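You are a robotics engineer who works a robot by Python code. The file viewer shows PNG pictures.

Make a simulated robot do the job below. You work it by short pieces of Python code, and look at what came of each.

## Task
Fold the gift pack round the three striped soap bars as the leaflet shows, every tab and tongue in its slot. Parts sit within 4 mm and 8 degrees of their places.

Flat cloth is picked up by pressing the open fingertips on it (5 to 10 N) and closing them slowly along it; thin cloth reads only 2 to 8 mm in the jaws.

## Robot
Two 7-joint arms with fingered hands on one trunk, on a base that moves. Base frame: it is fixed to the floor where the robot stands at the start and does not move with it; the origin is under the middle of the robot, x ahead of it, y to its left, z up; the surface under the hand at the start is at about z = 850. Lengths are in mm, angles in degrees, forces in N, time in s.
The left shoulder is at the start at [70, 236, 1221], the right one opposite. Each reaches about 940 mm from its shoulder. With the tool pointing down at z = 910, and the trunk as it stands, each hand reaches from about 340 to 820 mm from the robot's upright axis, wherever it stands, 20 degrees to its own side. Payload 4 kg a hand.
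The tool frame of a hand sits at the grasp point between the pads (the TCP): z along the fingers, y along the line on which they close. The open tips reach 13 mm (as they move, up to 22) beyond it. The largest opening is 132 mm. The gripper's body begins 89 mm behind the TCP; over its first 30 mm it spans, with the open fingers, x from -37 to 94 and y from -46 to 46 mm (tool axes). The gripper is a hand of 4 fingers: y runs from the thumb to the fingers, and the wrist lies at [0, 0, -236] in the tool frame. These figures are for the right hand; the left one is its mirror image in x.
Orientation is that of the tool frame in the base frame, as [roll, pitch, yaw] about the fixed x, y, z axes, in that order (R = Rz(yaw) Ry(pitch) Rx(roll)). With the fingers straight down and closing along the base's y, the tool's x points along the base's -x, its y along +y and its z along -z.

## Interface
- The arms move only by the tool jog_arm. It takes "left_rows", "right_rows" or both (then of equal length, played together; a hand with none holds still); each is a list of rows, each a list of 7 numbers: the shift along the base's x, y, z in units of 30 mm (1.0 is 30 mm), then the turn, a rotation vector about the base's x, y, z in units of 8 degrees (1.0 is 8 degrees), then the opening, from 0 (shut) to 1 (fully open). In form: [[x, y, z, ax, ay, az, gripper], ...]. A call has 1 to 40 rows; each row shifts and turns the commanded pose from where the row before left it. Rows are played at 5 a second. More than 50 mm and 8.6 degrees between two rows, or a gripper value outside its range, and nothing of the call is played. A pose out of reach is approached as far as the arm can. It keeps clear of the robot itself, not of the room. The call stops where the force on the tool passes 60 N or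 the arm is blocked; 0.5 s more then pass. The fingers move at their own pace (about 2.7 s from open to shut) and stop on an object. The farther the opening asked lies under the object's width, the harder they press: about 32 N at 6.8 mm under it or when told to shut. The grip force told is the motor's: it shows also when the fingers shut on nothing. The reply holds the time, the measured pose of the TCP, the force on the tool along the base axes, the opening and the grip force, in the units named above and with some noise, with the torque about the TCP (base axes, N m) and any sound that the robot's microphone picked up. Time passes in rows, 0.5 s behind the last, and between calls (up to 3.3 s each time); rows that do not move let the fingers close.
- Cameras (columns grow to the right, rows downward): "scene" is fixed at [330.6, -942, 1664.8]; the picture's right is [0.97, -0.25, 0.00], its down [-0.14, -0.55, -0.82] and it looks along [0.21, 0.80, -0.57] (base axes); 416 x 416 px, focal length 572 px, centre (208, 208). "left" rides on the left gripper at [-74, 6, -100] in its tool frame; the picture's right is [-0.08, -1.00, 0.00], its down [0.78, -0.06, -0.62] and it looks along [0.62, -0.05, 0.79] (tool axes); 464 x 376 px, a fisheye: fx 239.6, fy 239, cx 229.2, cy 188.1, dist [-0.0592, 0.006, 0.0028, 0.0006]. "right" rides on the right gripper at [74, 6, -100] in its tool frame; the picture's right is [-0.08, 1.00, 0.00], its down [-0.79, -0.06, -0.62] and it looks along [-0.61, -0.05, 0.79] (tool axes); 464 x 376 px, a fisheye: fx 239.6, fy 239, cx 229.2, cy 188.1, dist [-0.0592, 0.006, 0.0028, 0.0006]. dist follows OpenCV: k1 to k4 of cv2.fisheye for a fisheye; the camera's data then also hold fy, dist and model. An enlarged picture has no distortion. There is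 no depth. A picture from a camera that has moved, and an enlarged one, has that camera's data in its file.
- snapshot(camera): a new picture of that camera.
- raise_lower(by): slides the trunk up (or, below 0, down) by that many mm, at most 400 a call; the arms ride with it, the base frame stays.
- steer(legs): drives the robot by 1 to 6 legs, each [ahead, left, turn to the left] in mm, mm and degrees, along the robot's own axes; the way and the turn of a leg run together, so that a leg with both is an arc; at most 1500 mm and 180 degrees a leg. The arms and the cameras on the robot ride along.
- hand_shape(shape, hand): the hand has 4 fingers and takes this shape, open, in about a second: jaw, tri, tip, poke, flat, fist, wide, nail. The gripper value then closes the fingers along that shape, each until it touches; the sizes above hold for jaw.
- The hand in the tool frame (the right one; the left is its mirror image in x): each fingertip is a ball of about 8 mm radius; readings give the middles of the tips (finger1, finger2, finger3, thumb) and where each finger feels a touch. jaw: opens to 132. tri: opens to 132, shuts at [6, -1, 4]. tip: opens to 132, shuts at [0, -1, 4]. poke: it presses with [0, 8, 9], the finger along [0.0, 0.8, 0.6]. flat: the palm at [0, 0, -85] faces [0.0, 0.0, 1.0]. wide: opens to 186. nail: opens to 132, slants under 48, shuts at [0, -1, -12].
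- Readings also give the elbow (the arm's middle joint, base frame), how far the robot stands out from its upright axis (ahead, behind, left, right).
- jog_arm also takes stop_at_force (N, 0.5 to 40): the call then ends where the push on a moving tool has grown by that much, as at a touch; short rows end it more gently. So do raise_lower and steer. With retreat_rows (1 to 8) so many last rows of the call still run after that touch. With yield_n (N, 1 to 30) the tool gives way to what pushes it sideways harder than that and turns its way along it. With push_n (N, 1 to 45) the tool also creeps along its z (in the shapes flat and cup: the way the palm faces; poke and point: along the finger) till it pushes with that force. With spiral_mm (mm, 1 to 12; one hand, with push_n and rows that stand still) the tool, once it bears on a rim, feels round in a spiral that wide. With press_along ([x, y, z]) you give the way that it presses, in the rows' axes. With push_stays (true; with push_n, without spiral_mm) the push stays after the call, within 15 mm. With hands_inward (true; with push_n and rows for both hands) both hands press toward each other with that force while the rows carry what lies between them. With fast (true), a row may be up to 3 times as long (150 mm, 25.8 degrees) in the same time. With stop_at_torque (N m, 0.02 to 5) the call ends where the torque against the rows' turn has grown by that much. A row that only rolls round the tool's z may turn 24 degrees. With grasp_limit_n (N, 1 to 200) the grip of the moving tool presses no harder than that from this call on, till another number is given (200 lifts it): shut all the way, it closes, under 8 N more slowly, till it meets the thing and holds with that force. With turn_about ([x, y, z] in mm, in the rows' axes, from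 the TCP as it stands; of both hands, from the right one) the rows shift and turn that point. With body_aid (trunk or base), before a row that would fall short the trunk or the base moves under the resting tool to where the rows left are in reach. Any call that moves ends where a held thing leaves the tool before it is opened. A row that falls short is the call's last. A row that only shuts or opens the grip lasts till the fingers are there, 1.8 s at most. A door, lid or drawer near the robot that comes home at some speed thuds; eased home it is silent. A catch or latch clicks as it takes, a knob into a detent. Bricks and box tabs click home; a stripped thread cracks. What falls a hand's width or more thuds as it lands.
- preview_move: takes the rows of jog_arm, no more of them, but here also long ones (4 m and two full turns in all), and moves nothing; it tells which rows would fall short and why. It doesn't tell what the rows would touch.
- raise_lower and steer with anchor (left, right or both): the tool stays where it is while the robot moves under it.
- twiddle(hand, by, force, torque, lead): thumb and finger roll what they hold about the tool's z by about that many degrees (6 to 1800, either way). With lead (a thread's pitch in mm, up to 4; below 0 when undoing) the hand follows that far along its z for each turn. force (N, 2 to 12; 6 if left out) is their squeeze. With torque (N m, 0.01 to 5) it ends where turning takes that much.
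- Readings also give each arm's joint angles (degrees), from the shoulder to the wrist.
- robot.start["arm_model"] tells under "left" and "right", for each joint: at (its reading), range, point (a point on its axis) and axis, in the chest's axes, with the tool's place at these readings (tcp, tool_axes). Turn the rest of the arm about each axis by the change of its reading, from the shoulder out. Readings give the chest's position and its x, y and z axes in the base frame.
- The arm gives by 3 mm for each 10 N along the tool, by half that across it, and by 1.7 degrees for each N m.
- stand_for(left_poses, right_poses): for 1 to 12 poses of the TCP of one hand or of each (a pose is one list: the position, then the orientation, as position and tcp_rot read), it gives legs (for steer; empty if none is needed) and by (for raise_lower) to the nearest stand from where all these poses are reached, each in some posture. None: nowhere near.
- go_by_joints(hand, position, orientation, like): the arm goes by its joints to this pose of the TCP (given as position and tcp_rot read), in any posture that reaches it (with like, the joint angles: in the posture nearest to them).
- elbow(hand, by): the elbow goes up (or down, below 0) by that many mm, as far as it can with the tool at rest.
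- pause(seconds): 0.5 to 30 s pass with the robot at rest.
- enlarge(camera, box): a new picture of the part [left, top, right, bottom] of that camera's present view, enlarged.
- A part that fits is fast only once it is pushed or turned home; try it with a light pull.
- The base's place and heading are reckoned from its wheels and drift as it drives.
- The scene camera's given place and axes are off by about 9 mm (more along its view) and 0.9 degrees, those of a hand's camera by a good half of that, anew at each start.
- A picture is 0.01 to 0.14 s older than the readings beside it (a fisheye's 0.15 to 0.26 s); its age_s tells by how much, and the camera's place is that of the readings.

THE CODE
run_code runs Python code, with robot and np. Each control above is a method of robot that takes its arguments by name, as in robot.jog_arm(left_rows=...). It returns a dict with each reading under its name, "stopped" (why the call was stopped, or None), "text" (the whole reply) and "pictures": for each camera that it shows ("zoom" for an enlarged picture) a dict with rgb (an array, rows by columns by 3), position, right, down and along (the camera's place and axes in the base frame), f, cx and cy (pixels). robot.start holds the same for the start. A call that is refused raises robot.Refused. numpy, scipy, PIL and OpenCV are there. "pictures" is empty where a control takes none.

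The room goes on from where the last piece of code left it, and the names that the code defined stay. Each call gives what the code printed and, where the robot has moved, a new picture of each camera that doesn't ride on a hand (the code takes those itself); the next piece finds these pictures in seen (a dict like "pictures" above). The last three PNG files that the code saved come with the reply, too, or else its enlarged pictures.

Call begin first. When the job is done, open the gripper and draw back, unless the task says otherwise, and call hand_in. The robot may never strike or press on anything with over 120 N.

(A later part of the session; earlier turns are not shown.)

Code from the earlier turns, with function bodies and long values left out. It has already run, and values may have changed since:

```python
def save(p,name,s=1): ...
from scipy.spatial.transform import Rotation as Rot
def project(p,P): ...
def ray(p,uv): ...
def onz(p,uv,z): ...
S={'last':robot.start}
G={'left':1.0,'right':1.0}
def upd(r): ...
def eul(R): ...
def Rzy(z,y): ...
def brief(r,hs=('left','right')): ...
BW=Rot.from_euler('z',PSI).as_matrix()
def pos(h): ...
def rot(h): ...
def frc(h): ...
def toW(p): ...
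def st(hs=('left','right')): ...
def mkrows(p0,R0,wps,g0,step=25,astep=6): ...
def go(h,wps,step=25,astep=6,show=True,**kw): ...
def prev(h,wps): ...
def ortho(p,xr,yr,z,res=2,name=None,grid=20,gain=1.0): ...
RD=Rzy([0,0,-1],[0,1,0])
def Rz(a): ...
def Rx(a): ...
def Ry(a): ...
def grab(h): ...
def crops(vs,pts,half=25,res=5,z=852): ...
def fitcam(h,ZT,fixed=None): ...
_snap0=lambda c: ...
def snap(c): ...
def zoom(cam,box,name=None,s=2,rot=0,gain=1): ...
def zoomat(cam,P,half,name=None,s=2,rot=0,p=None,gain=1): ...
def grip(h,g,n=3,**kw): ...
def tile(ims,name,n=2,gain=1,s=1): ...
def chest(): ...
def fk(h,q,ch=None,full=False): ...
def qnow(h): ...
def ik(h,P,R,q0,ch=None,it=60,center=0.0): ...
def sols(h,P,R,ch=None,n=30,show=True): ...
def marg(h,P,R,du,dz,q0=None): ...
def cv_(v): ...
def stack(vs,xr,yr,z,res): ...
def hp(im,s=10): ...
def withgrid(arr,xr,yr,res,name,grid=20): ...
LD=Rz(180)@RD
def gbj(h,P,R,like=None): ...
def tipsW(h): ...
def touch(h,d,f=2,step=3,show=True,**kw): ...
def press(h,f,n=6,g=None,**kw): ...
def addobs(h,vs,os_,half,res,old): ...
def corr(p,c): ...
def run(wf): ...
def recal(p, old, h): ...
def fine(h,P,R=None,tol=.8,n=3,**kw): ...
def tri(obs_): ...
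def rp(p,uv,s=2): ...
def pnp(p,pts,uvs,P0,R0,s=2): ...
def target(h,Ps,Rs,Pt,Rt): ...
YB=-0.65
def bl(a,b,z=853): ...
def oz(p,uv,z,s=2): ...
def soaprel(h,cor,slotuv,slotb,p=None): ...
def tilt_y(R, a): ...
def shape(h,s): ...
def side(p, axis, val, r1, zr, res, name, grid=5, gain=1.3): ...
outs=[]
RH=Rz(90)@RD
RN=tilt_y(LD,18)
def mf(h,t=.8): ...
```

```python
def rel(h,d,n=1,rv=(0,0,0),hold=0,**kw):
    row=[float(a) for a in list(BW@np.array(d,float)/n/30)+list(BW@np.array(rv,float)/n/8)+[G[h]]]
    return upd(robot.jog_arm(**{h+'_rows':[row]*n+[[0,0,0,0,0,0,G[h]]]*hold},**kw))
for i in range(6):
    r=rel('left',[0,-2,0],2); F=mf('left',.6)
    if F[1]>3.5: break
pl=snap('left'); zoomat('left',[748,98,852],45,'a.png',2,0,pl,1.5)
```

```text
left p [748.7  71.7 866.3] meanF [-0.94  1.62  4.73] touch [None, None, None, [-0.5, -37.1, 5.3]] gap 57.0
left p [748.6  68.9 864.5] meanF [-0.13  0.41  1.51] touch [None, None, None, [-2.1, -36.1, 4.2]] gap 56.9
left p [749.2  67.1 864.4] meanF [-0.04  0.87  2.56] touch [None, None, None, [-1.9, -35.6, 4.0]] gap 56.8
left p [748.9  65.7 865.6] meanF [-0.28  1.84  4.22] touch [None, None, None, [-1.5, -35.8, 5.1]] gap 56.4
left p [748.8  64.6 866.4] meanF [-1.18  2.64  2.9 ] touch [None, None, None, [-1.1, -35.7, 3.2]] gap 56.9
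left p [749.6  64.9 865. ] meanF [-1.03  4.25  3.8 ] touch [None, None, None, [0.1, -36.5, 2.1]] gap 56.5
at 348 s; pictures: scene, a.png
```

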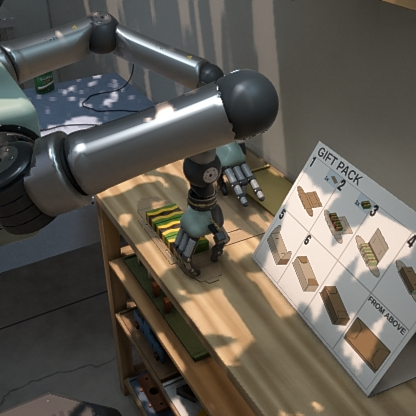

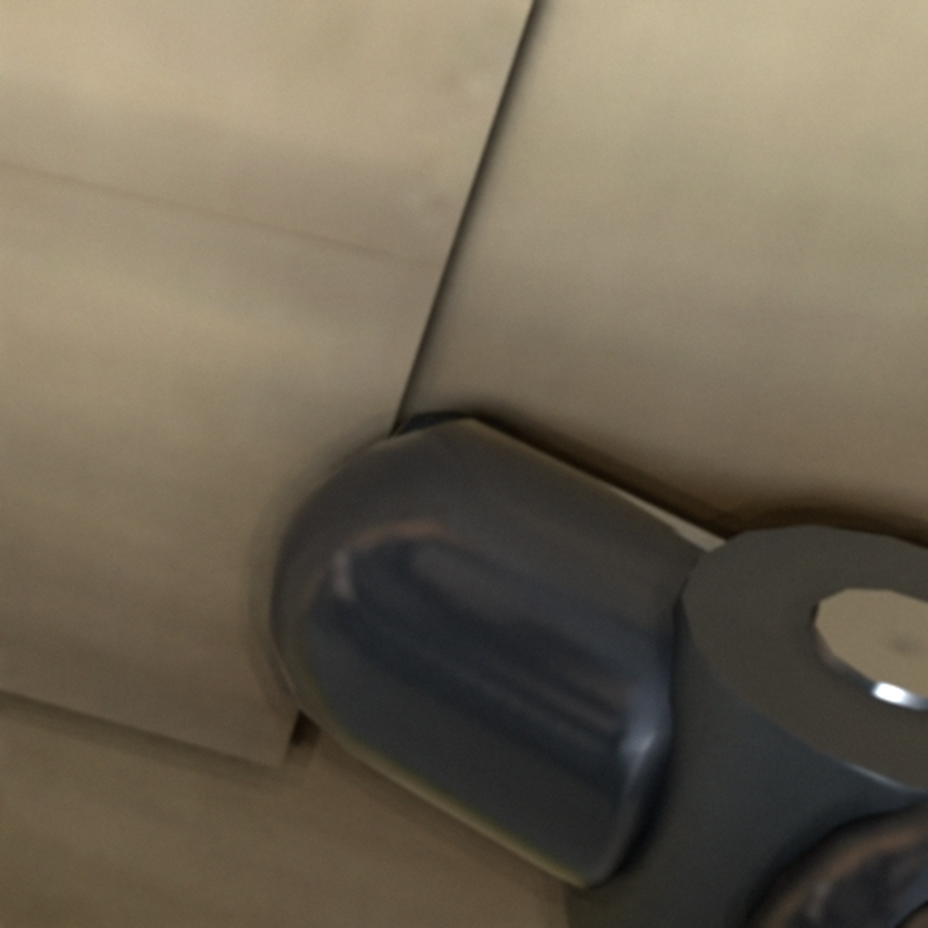

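```python
r=rel('left',[0,-0.5,6],3); mf('left',.6)
r=rel('left',[-1.2,-0.3,14],5); mf('left',1)
pl=snap('left'); zoomat('left',pos('left')+[0,30,-15],45,'a.png',2,0,pl,1.5)
pr=snap('right'); zoomat('right',[700,-85,860],60,'b.png',2,180,pr,1.3)
```

```text
left p [747.5  62.4 869.9] meanF [ 1.01  3.02 -0.01] touch [None, None, None, [-2.0, -36.8, 4.8]] gap 57.0
left p [747.8  61.4 883.9] meanF [ 1.11  3.55 -0.44] touch [None, None, None, [-5.8, -37.1, 3.2]] gap 56.9
at 352 s; pictures: scene, a.png, b.png
```

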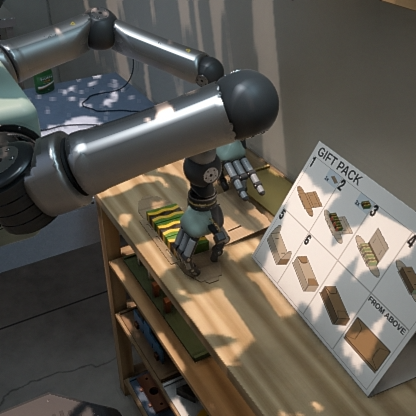

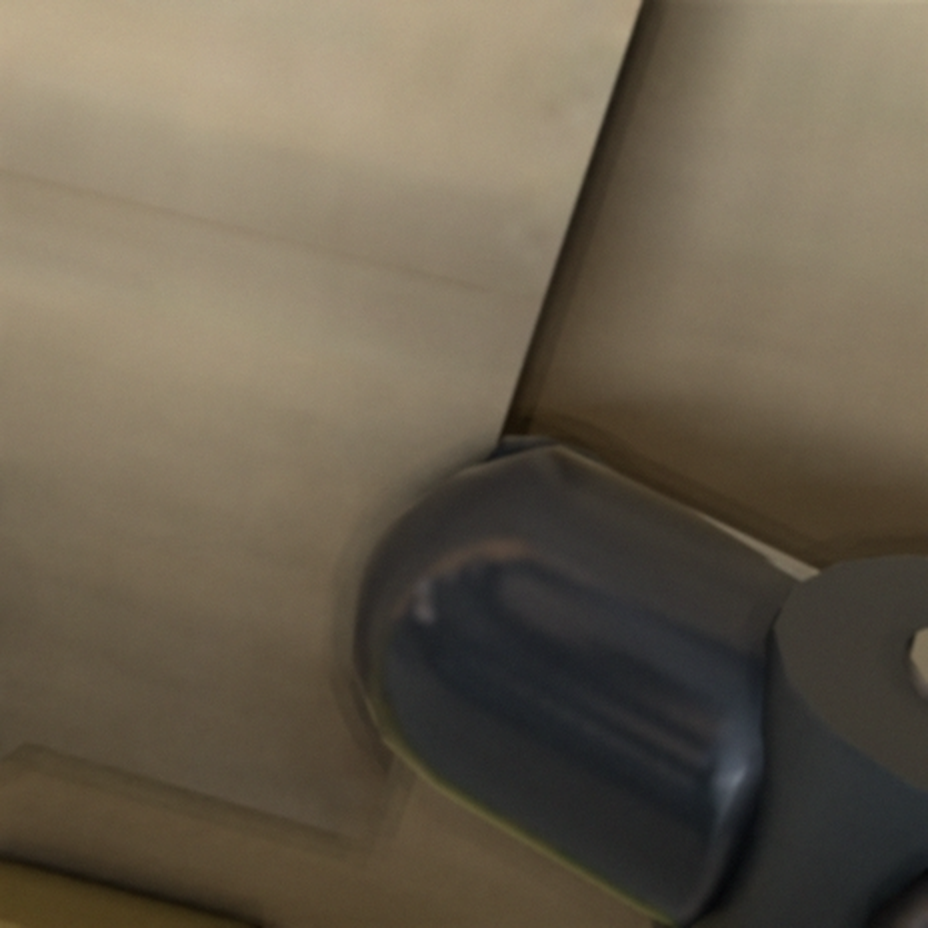

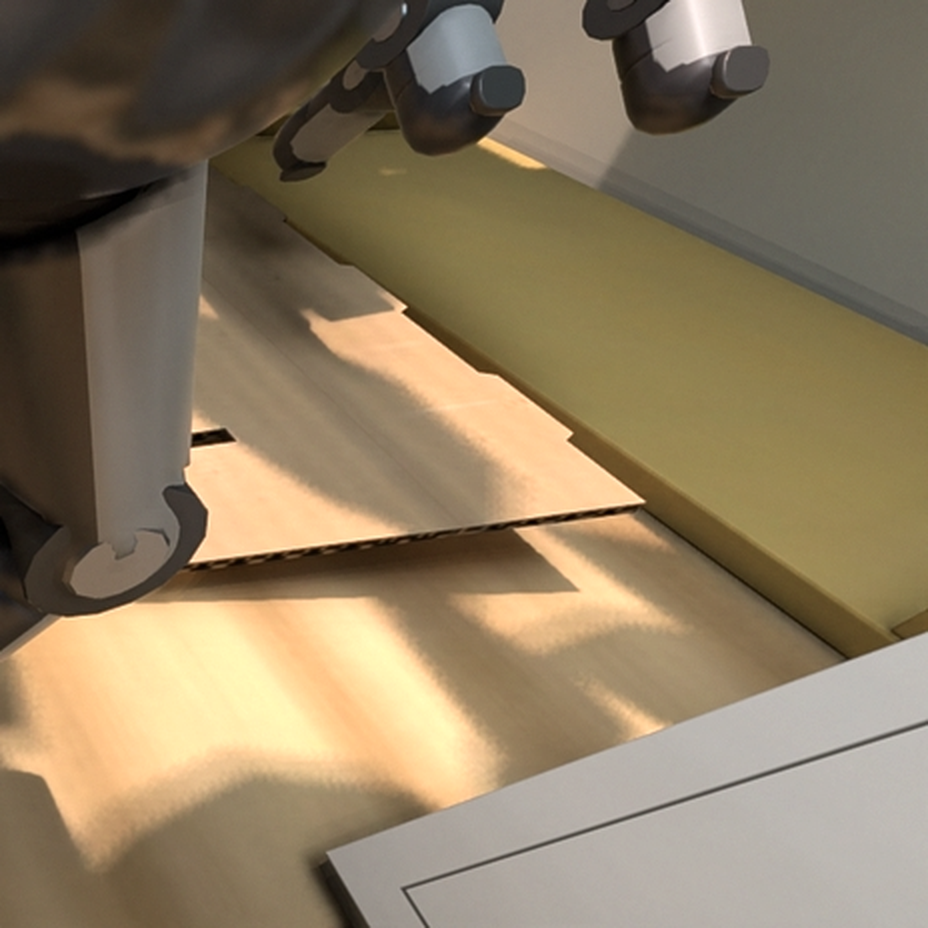

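```python
def arc(P,R,C,ax,ang,n,rotfrac=1.0,pivot=None,drift=(0,0,0),extra=0):
    # pivot: world point riding with the tool that follows the circle
    ax=np.array(ax,float); ax/=np.linalg.norm(ax); C=np.array(C,float); pv=P if pivot is None else np.array(pivot,float); w=[]
    for i in range(1,n+1):
        f=i/n; A=Rot.from_rotvec(ax*ang*f,degrees=True).as_matrix(); B=Rot.from_rotvec(ax*(ang*rotfrac+extra)*f,degrees=True).as_matrix()
        w.append((C+A@(pv-C)+B@(P-pv)+np.array(drift)*f,B@R,None,1))
    return w
AXV=Rz(YB)@np.array([0,1.,0]); CB=bl(45.8,0,851.5)
def nailtip(h):
    return pos(h)+rot(h)@np.array([0,-35.0,5.0])
print(nailtip('left'))
w=arc(pos('left'),rot('left'),CB,-AXV,90,18,pivot=nailtip('left'),extra=0)
q=qnow('left')
for x in w[2::3]:
    q,err,m,pts=ik('left',x[0],x[1],q,None,80,.3); print(x[0].round(0),round(err,1),round(m),q.round(0),pts[3].round(0))
prev('left',w)
w=arc(pos('left'),rot('left'),CB,-AXV,15,8,pivot=nailtip('left'),extra=7)
go('left',w); mf('left')
w=arc(pos('left'),rot('left'),CB,-AXV,22,10,pivot=nailtip('left'))
go('left',w); mf('left',2); print(nailtip('left'))
pr=snap('right'); save(pr,'b.png',2); save(snap('left'),'a.png',2)
```

```text
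[747.65  93.1  868.33]
[734.  62. 920.] 0.0 29 [  99.   31. -106.   95.  -55.    1.   63.] [ 501.  388. 1263.]
[712.  62. 952.] 0.0 30 [  98.   39. -102.  113.  -54.  -19.   66.] [ 479.  427. 1256.]
[682.  62. 977.] 0.0 16 [ 93.  43. -98. 128. -53. -41.  65.] [ 463.  451. 1234.]
[647.  62. 993.] 0.0 5 [ 65.  50. -79. 139. -38. -66.  34.] [ 415.  482. 1123.]
[ 609.   63. 1000.] 0.0 0 [ -4.  27. -47. 144.  39. -47. -91.] [189. 372. 902.]
[571.  63. 996.] 0.0 3 [-15.  31. -50. 141.  40. -17. -95.] [127. 395. 919.]
left hand would fall short: row 13 (row 13: the arm can't take that pose from this posture; short by 4.0 mm and 2.0 degrees; another posture of the arm reaches the last pose; with body_aid the robot looks for a place from which the rows are in reach)
left fingertips at the last pose, as now bent (base frame): [[519.0, 108.0, 975.0], [528.0, 171.0, 998.0], [516.0, 106.0, 1021.0], [531.0, 245.0, 997.0]]
left p [733.2  60.3 920.4] z [ 0.36 -0.32 -0.88] y [-0.12 -0.95  0.29] F [-0.3  0.2  0.2] gap 56.6 gf 0.1 nail
  t 354.1 stopped None {'right_still pressing with': 18, 'right_touch': [None, [0.3, 25.8, 15.7], [-24.0, 27.3, 14.6], [-1.0, -30.5, 14.8]], "left joints allow a turn about the tool's z of": [250.0, -110.0]}
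left p [733.7  60.5 920. ] meanF [-0.03  0.25  0.25] touch None gap 56.6
left p [697.6  60.4 964.9] z [ 0.66 -0.32 -0.68] y [-0.22 -0.95  0.24] F [0.5 0.8 0.3] gap 56.6 gf 0.1 nail
  t 358.0 stopped None {'right_still pressing with': 18, 'right_touch': [None, [-0.4, 26.2, 14.4], [-23.6, 26.2, 13.5], [-0.8, -32.3, 13.9]], "left joints allow a turn about the tool's z of": [250.0, -110.0]}
left p [697.6  60.3 964.9] meanF [ 0.   -0.07 -0.16] touch None gap 56.6
[708.5   91.83 953.2 ]
at 360 s; pictures: scene, b.png, a.png
```

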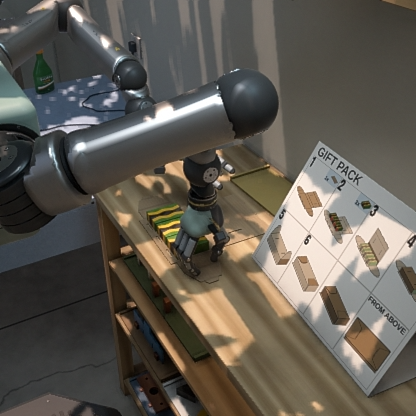

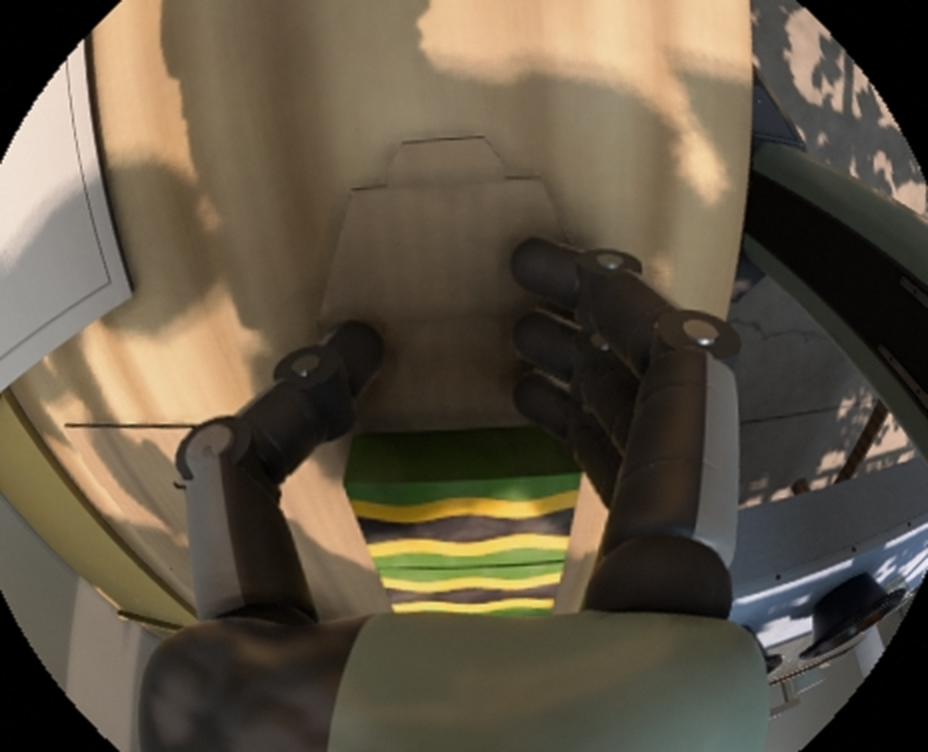

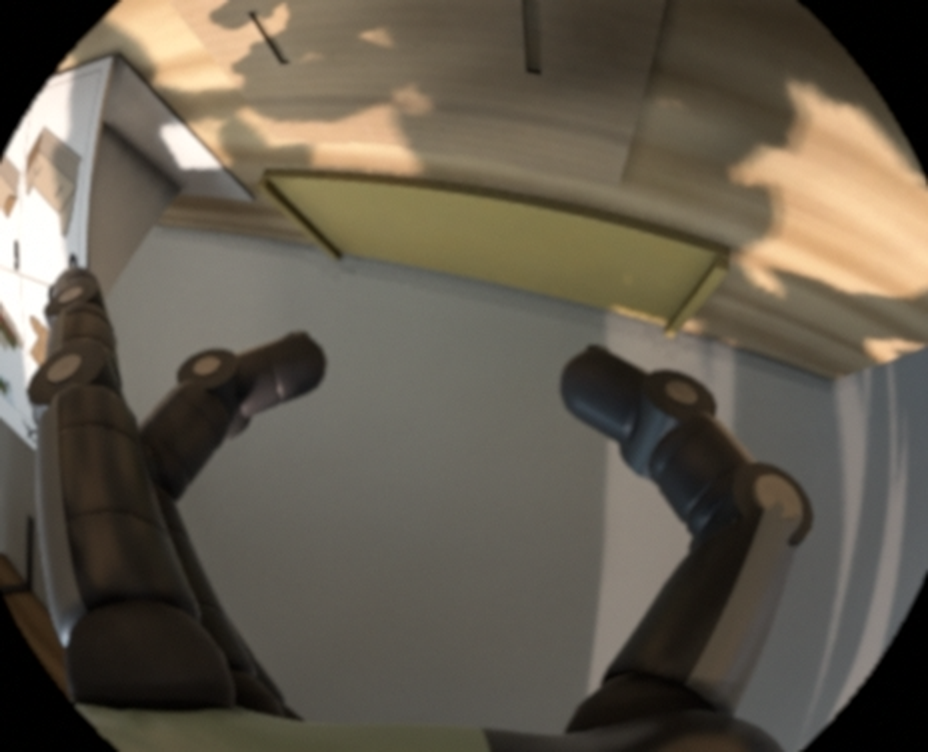

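```python
r=press('right',34,10,push_stays=True)
go('left',[([730,75,940],RN),([748,75,900],RN)])
upd(robot.pause(seconds=.5))
pl=snap('left'); zz=[zoomat('left',P,70,p=pl) for P in ([686,-48,853],[740,70,853],[686,60,853])]
ortho([pl]+zz,(650,790),(-100,120),853,5,'a.png',10,1.2)
```

```text
right p [ 556.1 -127.   868.3] z [-0. -0. -1.] y [-1.    0.01  0.  ] F [-2.8 -3.2 36.2] gap 37.1 gf 0.1 jaw
  t 362.4 stopped None {'left_mean force': [0.05, 0.1, -0.09], 'right_mean force': [-1.32, -3.53, 32.82], 'right_still pressing with': 34, 'right_touch': [[22.8, 26.2, 14.5], [-1.4, 25.7, 13.9], [-23.8, 25.7, 13.8], [-0.7, -31.9, 13.9]], "right joints allow a turn about the tool's z of": [180.0, -170.0]}
left p [750.9  75.  900.3] z [-0.   -0.31 -0.95] y [ 0.   -0.95  0.31] F [-0.3 -0.1  0.1] gap 56.6 gf 0.1 nail
  t 364.9 stopped None {'right_still pressing with': 34, 'right_touch': [[22.3, 25.9, 14.4], [-0.8, 25.4, 14.4], [-24.0, 26.2, 14.0], [-1.6, -32.8, 13.7]], "left joints allow a turn about the tool's z of": [250.0, -130.0]}
at 365 s; pictures: scene, a.png
```

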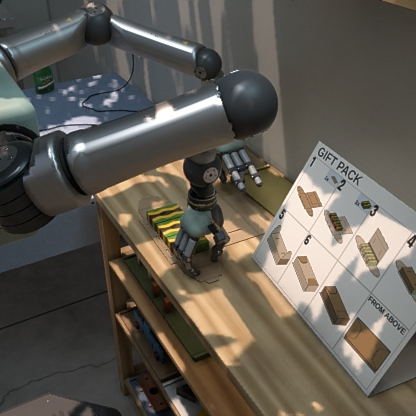

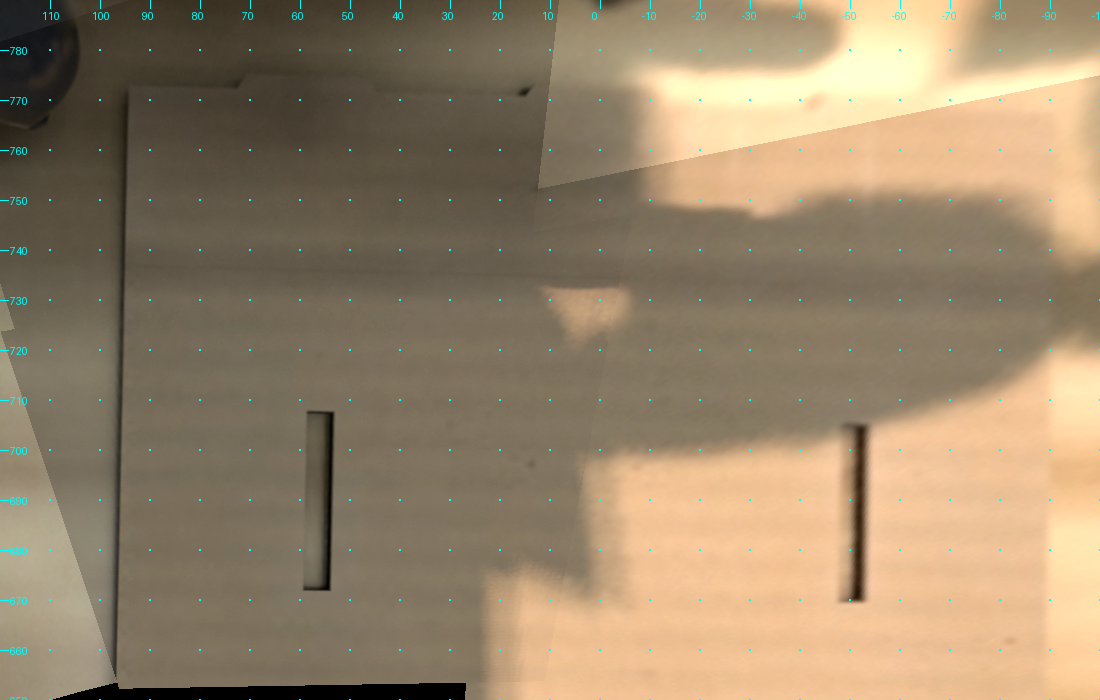

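```python
BC=np.array([559.4,5.9,0]); YB=-1.4
def bl(a,b,z=853): return np.r_[(BC+Rz(YB)@np.array([a,b,0]))[:2],z]
AXV=Rz(YB)@np.array([0,1.,0]); CB=bl(45.8,0,851.5)
RN=Rz(YB)@tilt_y(LD,18)
go('left',[([753,68,876],RN)],step=8); fine('left',np.array([753,68,873]),RN)
r=go('left',[([753,68,862],RN)],step=1,stop_at_force=2); mf('left')
PA=[float(x) for x in BW@(-AXV)]
r=upd(robot.jog_arm(left_rows=[[0,0,0,0,0,0,G['left']]]*14,push_n=5,press_along=PA)); st(('left',)); mf('left'); print(nailtip('left'))
pl=snap('left'); zoomat('left',nailtip('left'),45,'a.png',2,0,pl,1.5)
```

```text
left p [749.7  66.6 875.9] z [-0.01 -0.31 -0.95] y [-0.02 -0.95  0.31] F [0.3 0.7 0.2] gap 56.6 gf 0.0 nail
  t 366.5 stopped None {'right_still pressing with': 34, 'right_touch': [[22.5, 26.5, 14.2], [-0.2, 25.2, 13.1], [-24.9, 26.3, 14.7], [-2.1, -32.3, 13.6]], "left joints allow a turn about the tool's z of": [250.0, -130.0]}
left p [753.   67.2 870.4] z [-0.02 -0.31 -0.95] y [-0.03 -0.95  0.31] F [ 0.  -0.3  1.3] gap 56.6 gf 0.1 nail
  t 368.2 stopped None {'right_still pressing with': 34, 'right_touch': [[23.7, 25.8, 14.0], [0.7, 25.1, 13.9], [-23.9, 26.1, 13.8], [-1.2, -31.4, 14.0]], "left joints allow a turn about the tool's z of": [250.0, -130.0]}
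left p [755.   69.4 864.9] z [-0.   -0.3  -0.95] y [-0.02 -0.95  0.3 ] F [ 0.3 -1.   0. ] gap 56.6 gf 0.0 nail
  t 370.8 stopped stopped in row 9 (left hand): the force on the tool changed by as much as was asked; the commanded pose now lies on the row's line, as far along as the tool got {'left_touch': [None, None, None, [-5.3, -35.9, 3.5]], 'right_still pressing with': 34, 'right_touch': [[23.4, 24.8, 14.4], [-0.9, 26.4, 14.4], [-24.4, 25.6, 14.4], [-1.1, -30.9, 14.1]], "left joints allow a turn about the tool's z of": [250.0, -130.0], 'stopped in row 9 (left hand)': "the force on the tool changed by as much as was asked; the commanded pose now lies on the row's line, as far along as the tool got"}
left p [755.1  69.3 865.2] meanF [ 0.07 -0.13  1.26] touch [None, None, None, [-2.5, -36.6, 4.7]] gap 56.5
left p [754.3  60.1 865.8] z [-0.   -0.3  -0.95] y [-0.02 -0.95  0.3 ] F [0.7 5.6 2.6] gap 56.9 gf 0.0 nail
  t 374.7 stopped None {'left_mean force': [-0.63, 2.68, 2.86], 'left_touch': [None, None, None, [-1.2, -36.5, 2.2]], 'right_mean force': [-1.58, -3.33, 33.14], 'right_still pressing with': 34, 'right_touch': [[21.9, 26.2, 14.0], [-0.7, 25.9, 14.0], [-24.1, 27.0, 14.2], [-1.1, -31.4, 13.9]], "left joints allow a turn about the tool's z of": [250.0, -130.0]}
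left p [753.9  60.7 866.6] meanF [0.44 4.97 3.62] touch [None, None, None, [0.2, -36.3, 1.7]] gap 56.9
[754.58  92.69 851.47]
at 376 s; pictures: scene, a.png
```

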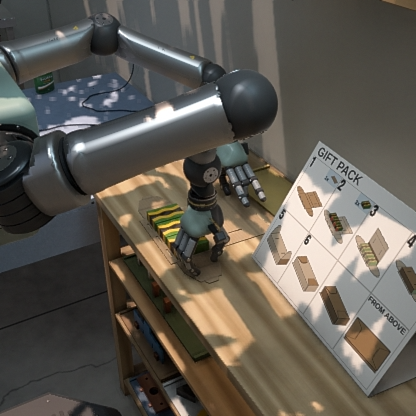

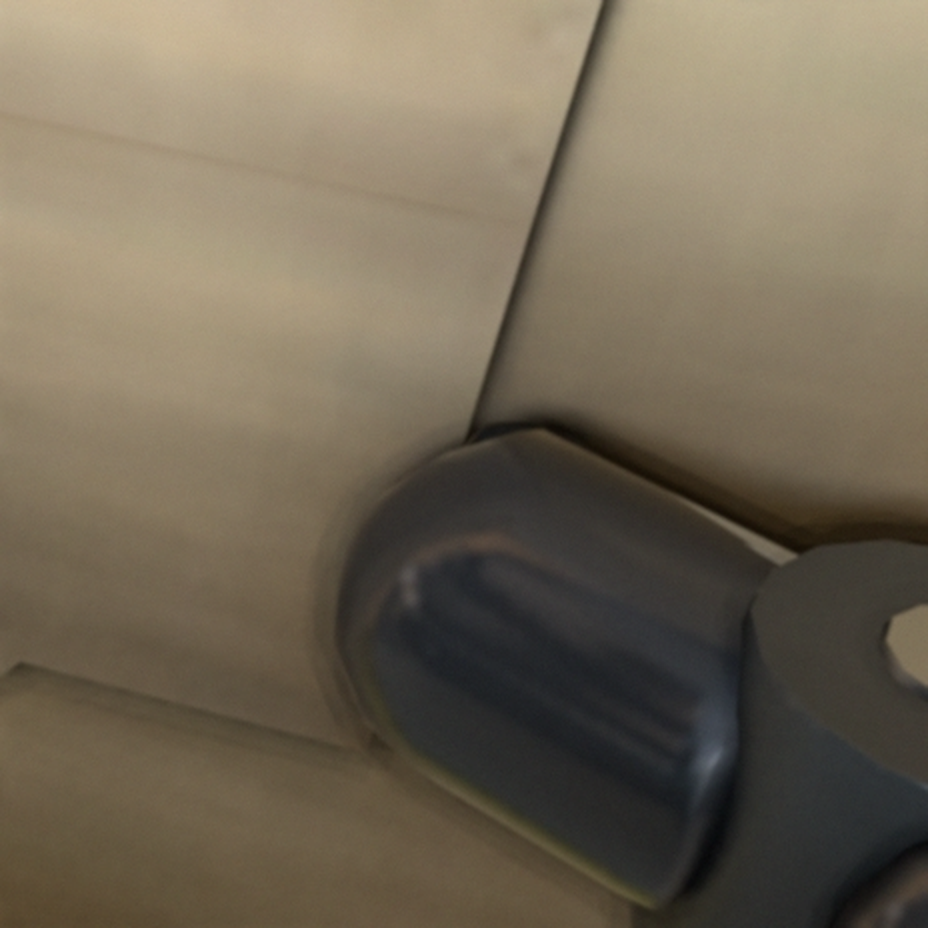

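```python
def ang_of(P,C):
    d=Rz(YB).T@(P-C); return np.degrees(np.arctan2(d[2],d[0])),np.hypot(d[0],d[2])
print(ang_of(nailtip('left'),CB))
ims=[]
for k in range(3):
    w=arc(pos('left'),rot('left'),CB,-AXV,14,8,pivot=nailtip('left'))
    w+= [(w[-1][0],w[-1][1],None,3)]
    r=go('left',w,push_n=6,press_along=PA,show=False); F=mf('left',1)
    th,rr=ang_of(nailtip('left'),CB); t_=Rz(YB)@np.array([-np.sin(np.radians(th)),0,np.cos(np.radians(th))]); r_=np.cross(AXV,t_)
    print(r['stopped'],'ang',round(th,1),'r',round(rr,1),'Ft',(F@t_).round(2),'Fr',(F@r_).round(2))
    pl=snap('left'); ims.append(zoomat('left',nailtip('left'),45,None,2,0,pl)['rgb'])
    if F[1]<2.5: break
tile(ims,'a.png',2,1.4); save(snap('right'),'b.png',2)
```

```text
(np.float64(-0.010152010657422258), np.float64(147.19789795108645))
left p [746.9  59.3 899.2] meanF [ 1.66  5.36 -0.23] touch [None, None, None, [-4.6, -35.4, 4.4]] gap 56.8
None ang 12.8 r 147.8 Ft -0.56 Fr 1.44
left p [728.7  36.7 934.4] meanF [-0.2  -0.04  0.17] touch None gap 56.4
None ang 28.0 r 147.3 Ft 0.24 Fr -0.09
at 383 s; pictures: scene, a.png, b.png
```

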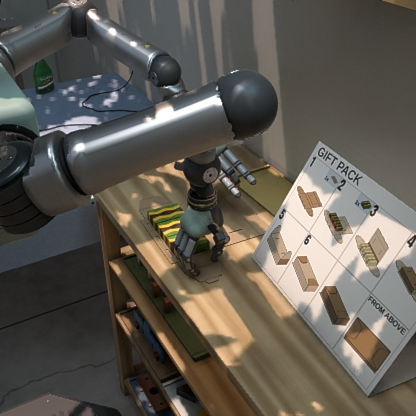

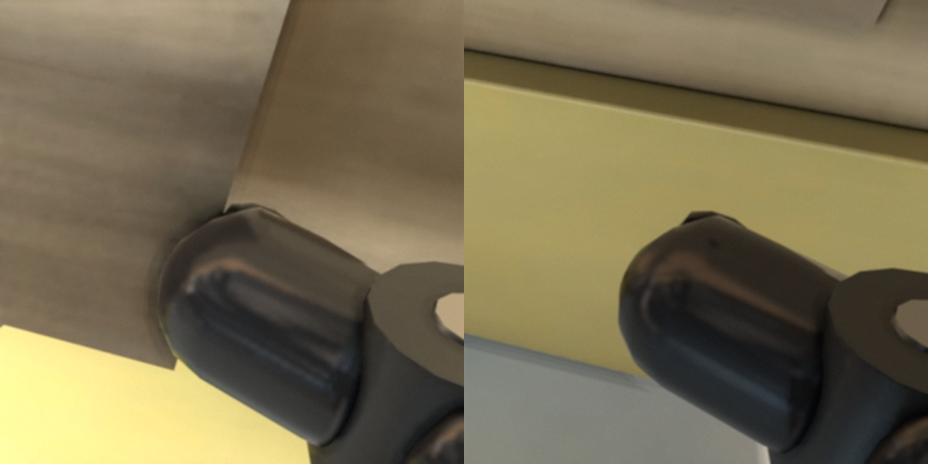

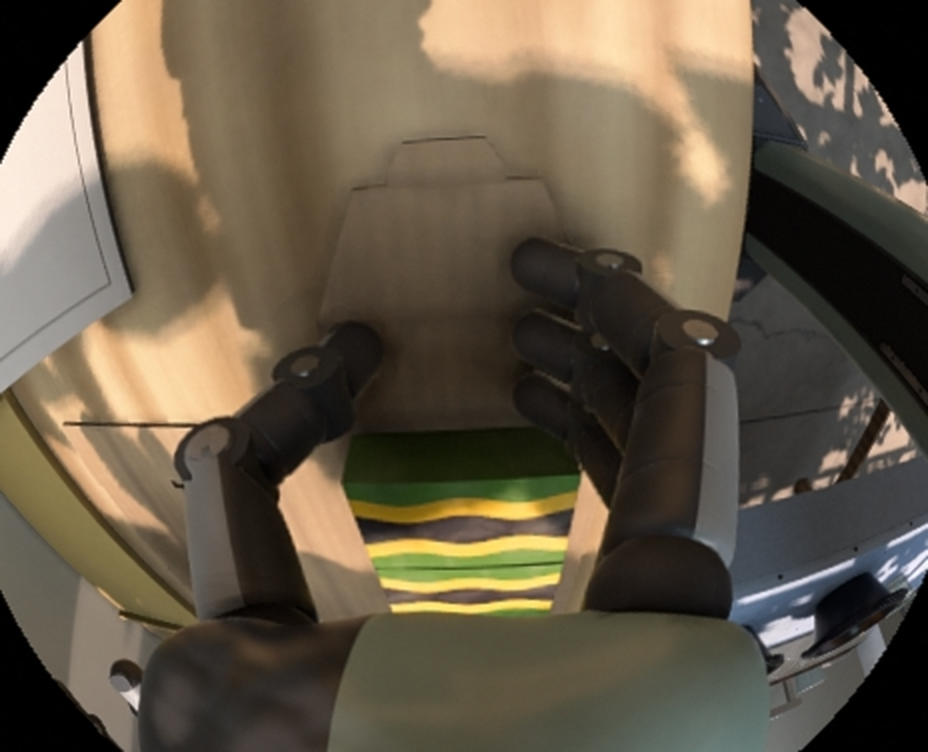

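```python
go('right',[(pos('right')+[0,0,15],None)],step=4)
RV=Rz(80)@Ry(-30)@RD
go('right',[([555,-150,930],None),([560,-215,930],RV,1)])
go('left',[([700,40,940],Rz(YB)@LD,.66),([688,3,890],Rz(YB)@LD,.66)])
grip('left',.66,3); print(tipsW('left'),S['last']['left_fingertips'])
pl=snap('left'); zz=[zoomat('left',P,70,p=pl) for P in ([686,-48,853],[686,60,853])]
ortho([pl]+zz,(650,730),(-100,120),853,5,'a.png',10,1.2)
pr=snap('right'); save(pr,'b.png',2)
zoomat('left',tipsW('left')[1],45,'c.png',2,0,pl,1.5)
```

```text
right p [ 555.  -127.3  869.3] z [-0.01 -0.01 -1.  ] y [-1.    0.    0.01] F [ 0.4  0.1 -0.1] gap 37.0 gf 0.1 jaw
  t 384.0 stopped None {"right joints allow a turn about the tool's z of": [170.0, -170.0]}
right p [ 559.3 -214.2  930.3] z [ 0.09  0.49 -0.86] y [-0.98  0.18  0.  ] F [-0.9 -0.8 -0.6] gap 130.9 gf 0.1 jaw
  t 387.0 stopped None {"right joints allow a turn about the tool's z of": [190.0, -150.0]}
left p [688.5   3.2 891.7] z [ 0. -0. -1.] y [-0.03 -1.   -0.  ] F [-0.  -0.1 -0.2] gap 85.4 gf 0.1 nail
  t 389.8 stopped None {"left joints allow a turn about the tool's z of": [260.0, -100.0]}
[[662.66 -96.43 901.74]
 [687.02 -48.16 886.89]
 [707.89 -99.27 904.02]
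 [690.11  55.8  887.61]] [[-22.8, 100.6, -9.7], [0.1, 51.6, 5.1], [22.5, 102.1, -11.9], [0.1, -52.4, 4.2]]
at 391 s; pictures: scene, a.png, b.png, c.png
```

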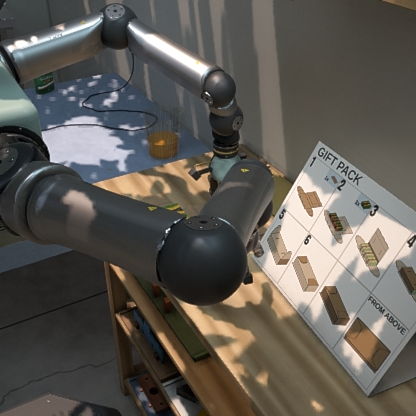

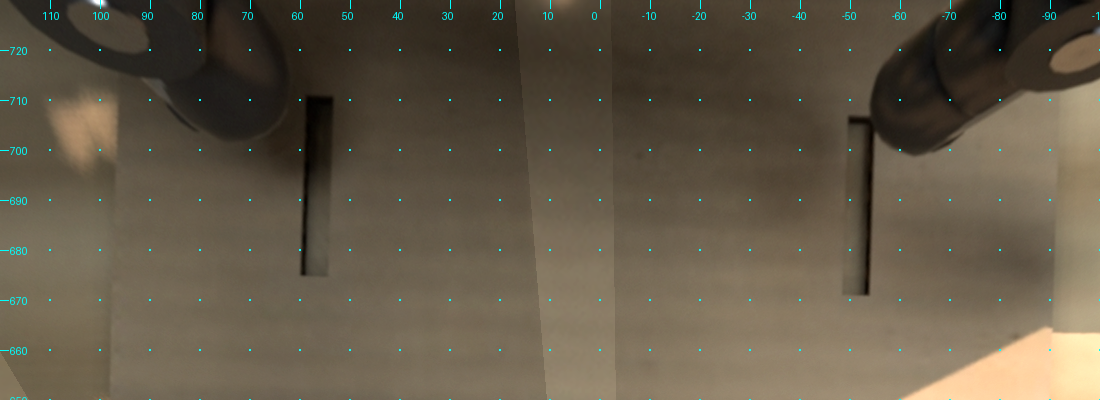

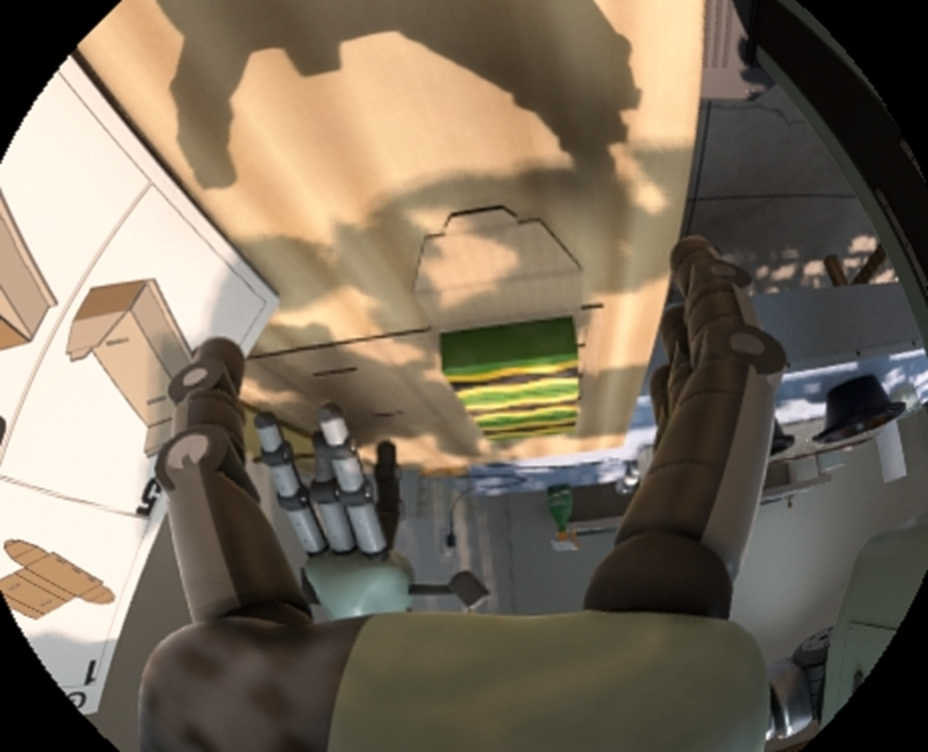

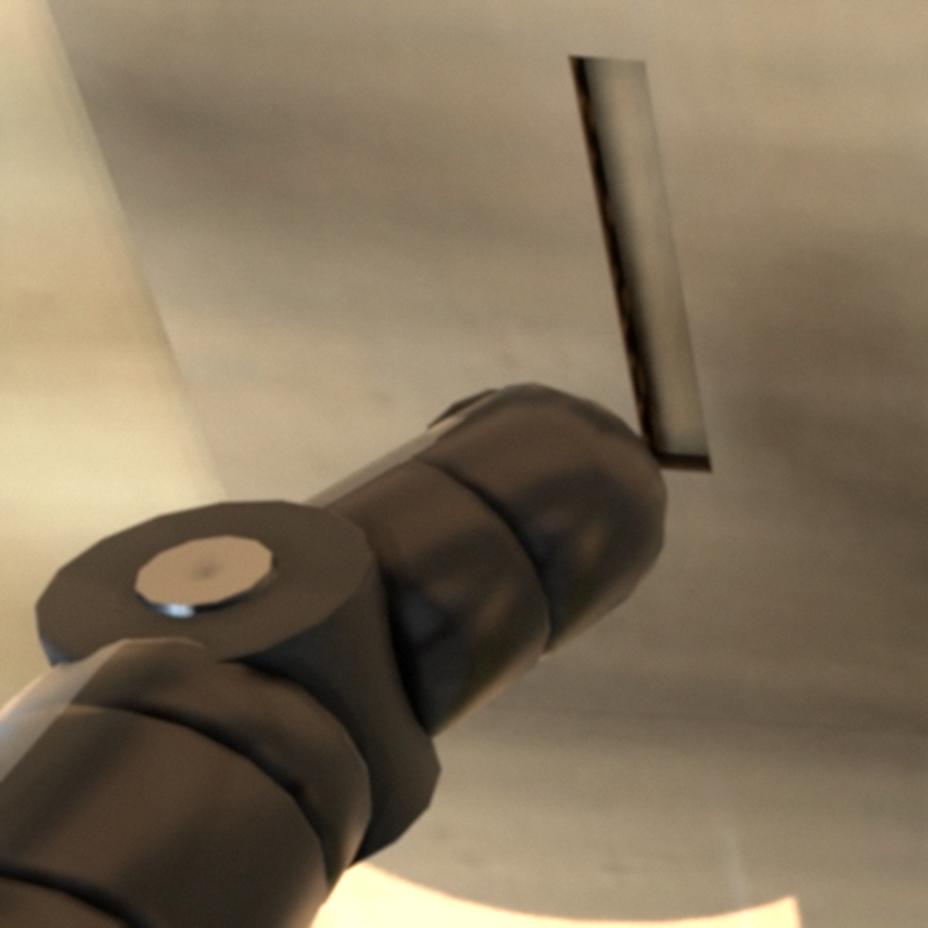

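```python
go('left',[([750,60,1010],LD)])
go('right',[([560,-120,980],Ry(-35)@RD,1),([600,30,985],Ry(-35)@RD,1)])
outs=[]
for sh,g in (('nail',.6),('jaw',.6),('poke',1)):
    if sh!='nail': shape('left',sh)
    grip('left',g,1); grip('left',g,3)
    pr=snap('right'); P=pos('left')
    zn=[zoomat('right',P+[0,dv,12],42,None,2,180,pr) for dv in (-40,40)]
    print(P,S['last']['left_finger_gap'],S['last']['left_fingertips'])
    outs.append(np.asarray(side([pr]+zn,0,P[0],(P[1]-80,P[1]+80),(P[2]-20,P[2]+(35 if sh!='poke' else 75)),7,None,gain=2)))
tile(outs[:2],'a.png',1); tile(outs[2:],'b.png',1); zoomat('right',P+[0,0,50],90,'c.png',2,180,pr,1.5)
```

```text
left p [ 748.8   61.8 1007.5] z [-0. -0. -1.] y [-0.01 -1.    0.  ] F [-0.3 -0.7  0.3] gap 85.4 gf 0.1 nail
  t 392.9 stopped None {"left joints allow a turn about the tool's z of": [250.0, -110.0]}
right p [ 557.8 -169.6  955. ] z [ 0.42  0.33 -0.84] y [-0.64  0.77 -0.02] F [-1.4  0.3 -0.3] gap 130.9 gf 0.1 jaw
  t 395.0 stopped None {'right hand out of reach, approached as far as the arm can': 'row 8 (row 8: joint 4 at its end (1 is at the shoulder); short by 8.0 mm and 6.0 degrees)', "right joints allow a turn about the tool's z of": [140.0, -200.0]}
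[ 748.67   60.9  1008.6 ] 79.9 [[-22.5, 98.6, -9.2], [-0.1, 47.9, 4.4], [23.2, 100.6, -10.9], [0.8, -48.6, 4.5]]
[ 748.67   60.9  1008.6 ] 79.5 [[-22.9, 46.5, 4.2], [0.0, 46.9, 5.4], [22.2, 47.2, 5.4], [0.4, -48.8, 3.7]]
[ 748.67   60.9  1008.6 ] 0.0 [[-23.6, 10.4, -32.9], [-0.5, 11.0, -32.4], [22.8, 11.2, -32.5], [-0.4, 0.0, 4.0]]
at 403 s; pictures: scene, a.png, b.png, c.png
```

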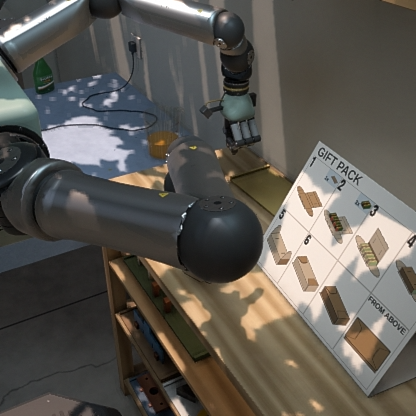

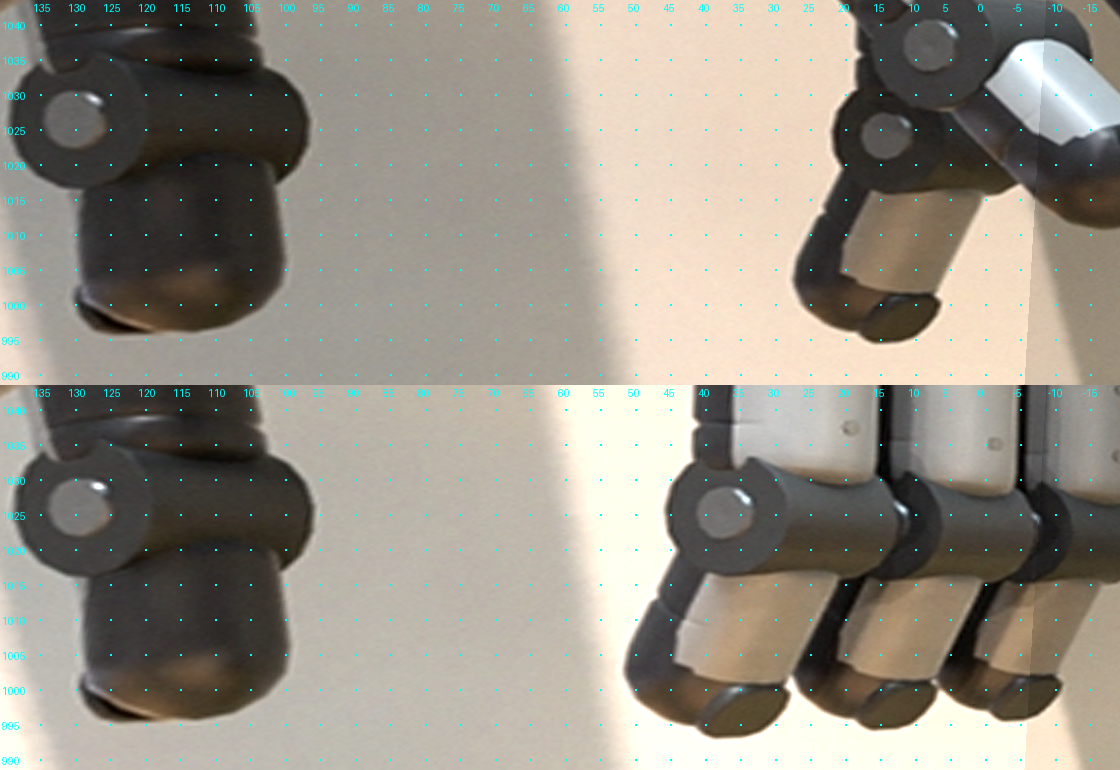

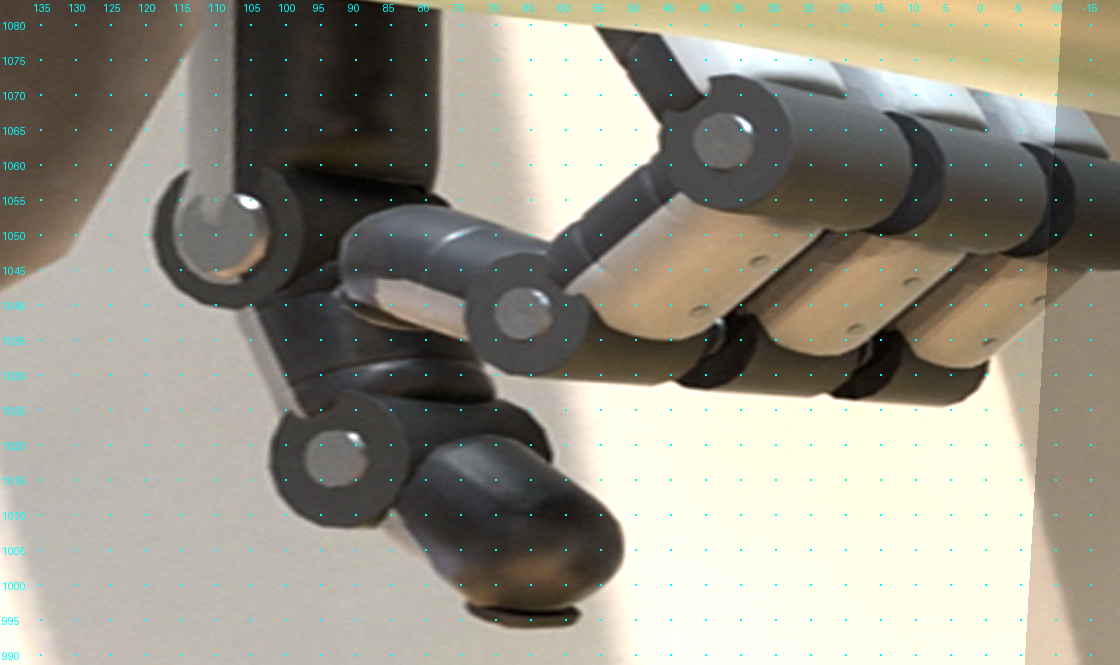

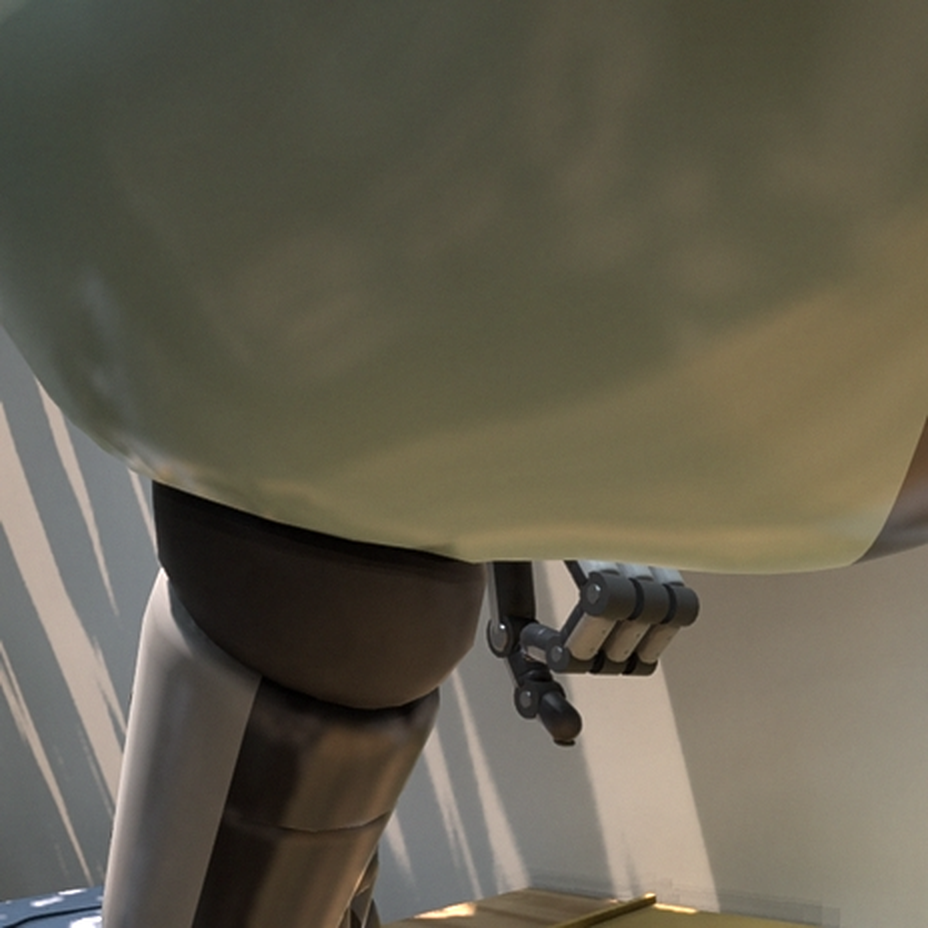

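```python
def chk(h,wps,step=25,astep=6):
    rows=mkrows(pos(h),rot(h),wps,G[h],45,8)
    r=robot.preview_move(**{h+'_rows':rows[:40]}); t=r['text']
    ok='short' not in t
    if not ok: print(t)
    return ok
def sgo(h,wps,**kw):
    if chk(h,wps): return go(h,wps,**kw)
    raise RuntimeError('would fall short')
sgo('right',[([560,-170,980],Rz(60)@RD)])
shape('left','jaw')
sgo('left',[([640,260,1050],LD)])
upd(robot.pause(seconds=.5)); p1=snap('left'); save(p1,'a.png',2)
sgo('left',[([660,400,1050],LD)])
upd(robot.pause(seconds=.5)); p2=snap('left'); save(p2,'b.png',2)
ortho(p1,(420,980),(100,560),850,1.6,'c.png',50)
```

```text
right p [ 562.2 -168.8  980.2] z [-0.  0. -1.] y [-0.87  0.49  0.  ] F [ 0.6  0.  -0.4] gap 130.9 gf 0.1 jaw
  t 404.8 stopped None {"right joints allow a turn about the tool's z of": [150.0, -200.0]}
left p [ 639.8  258.9 1051.8] z [-0.  0. -1.] y [ 0. -1. -0.] F [-0.3 -0.5 -0.3] gap 131.9 gf 0.0 jaw
  t 408.7 stopped None {"left joints allow a turn about the tool's z of": [230.0, -110.0]}
left p [ 661.7  397.8 1049.2] z [-0.  0. -1.] y [ 0. -1. -0.] F [0.7 0.  0.1] gap 131.9 gf 0.0 jaw
  t 411.4 stopped None {"left joints allow a turn about the tool's z of": [210.0, -130.0]}
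at 412 s; pictures: scene, a.png, b.png, c.png
```

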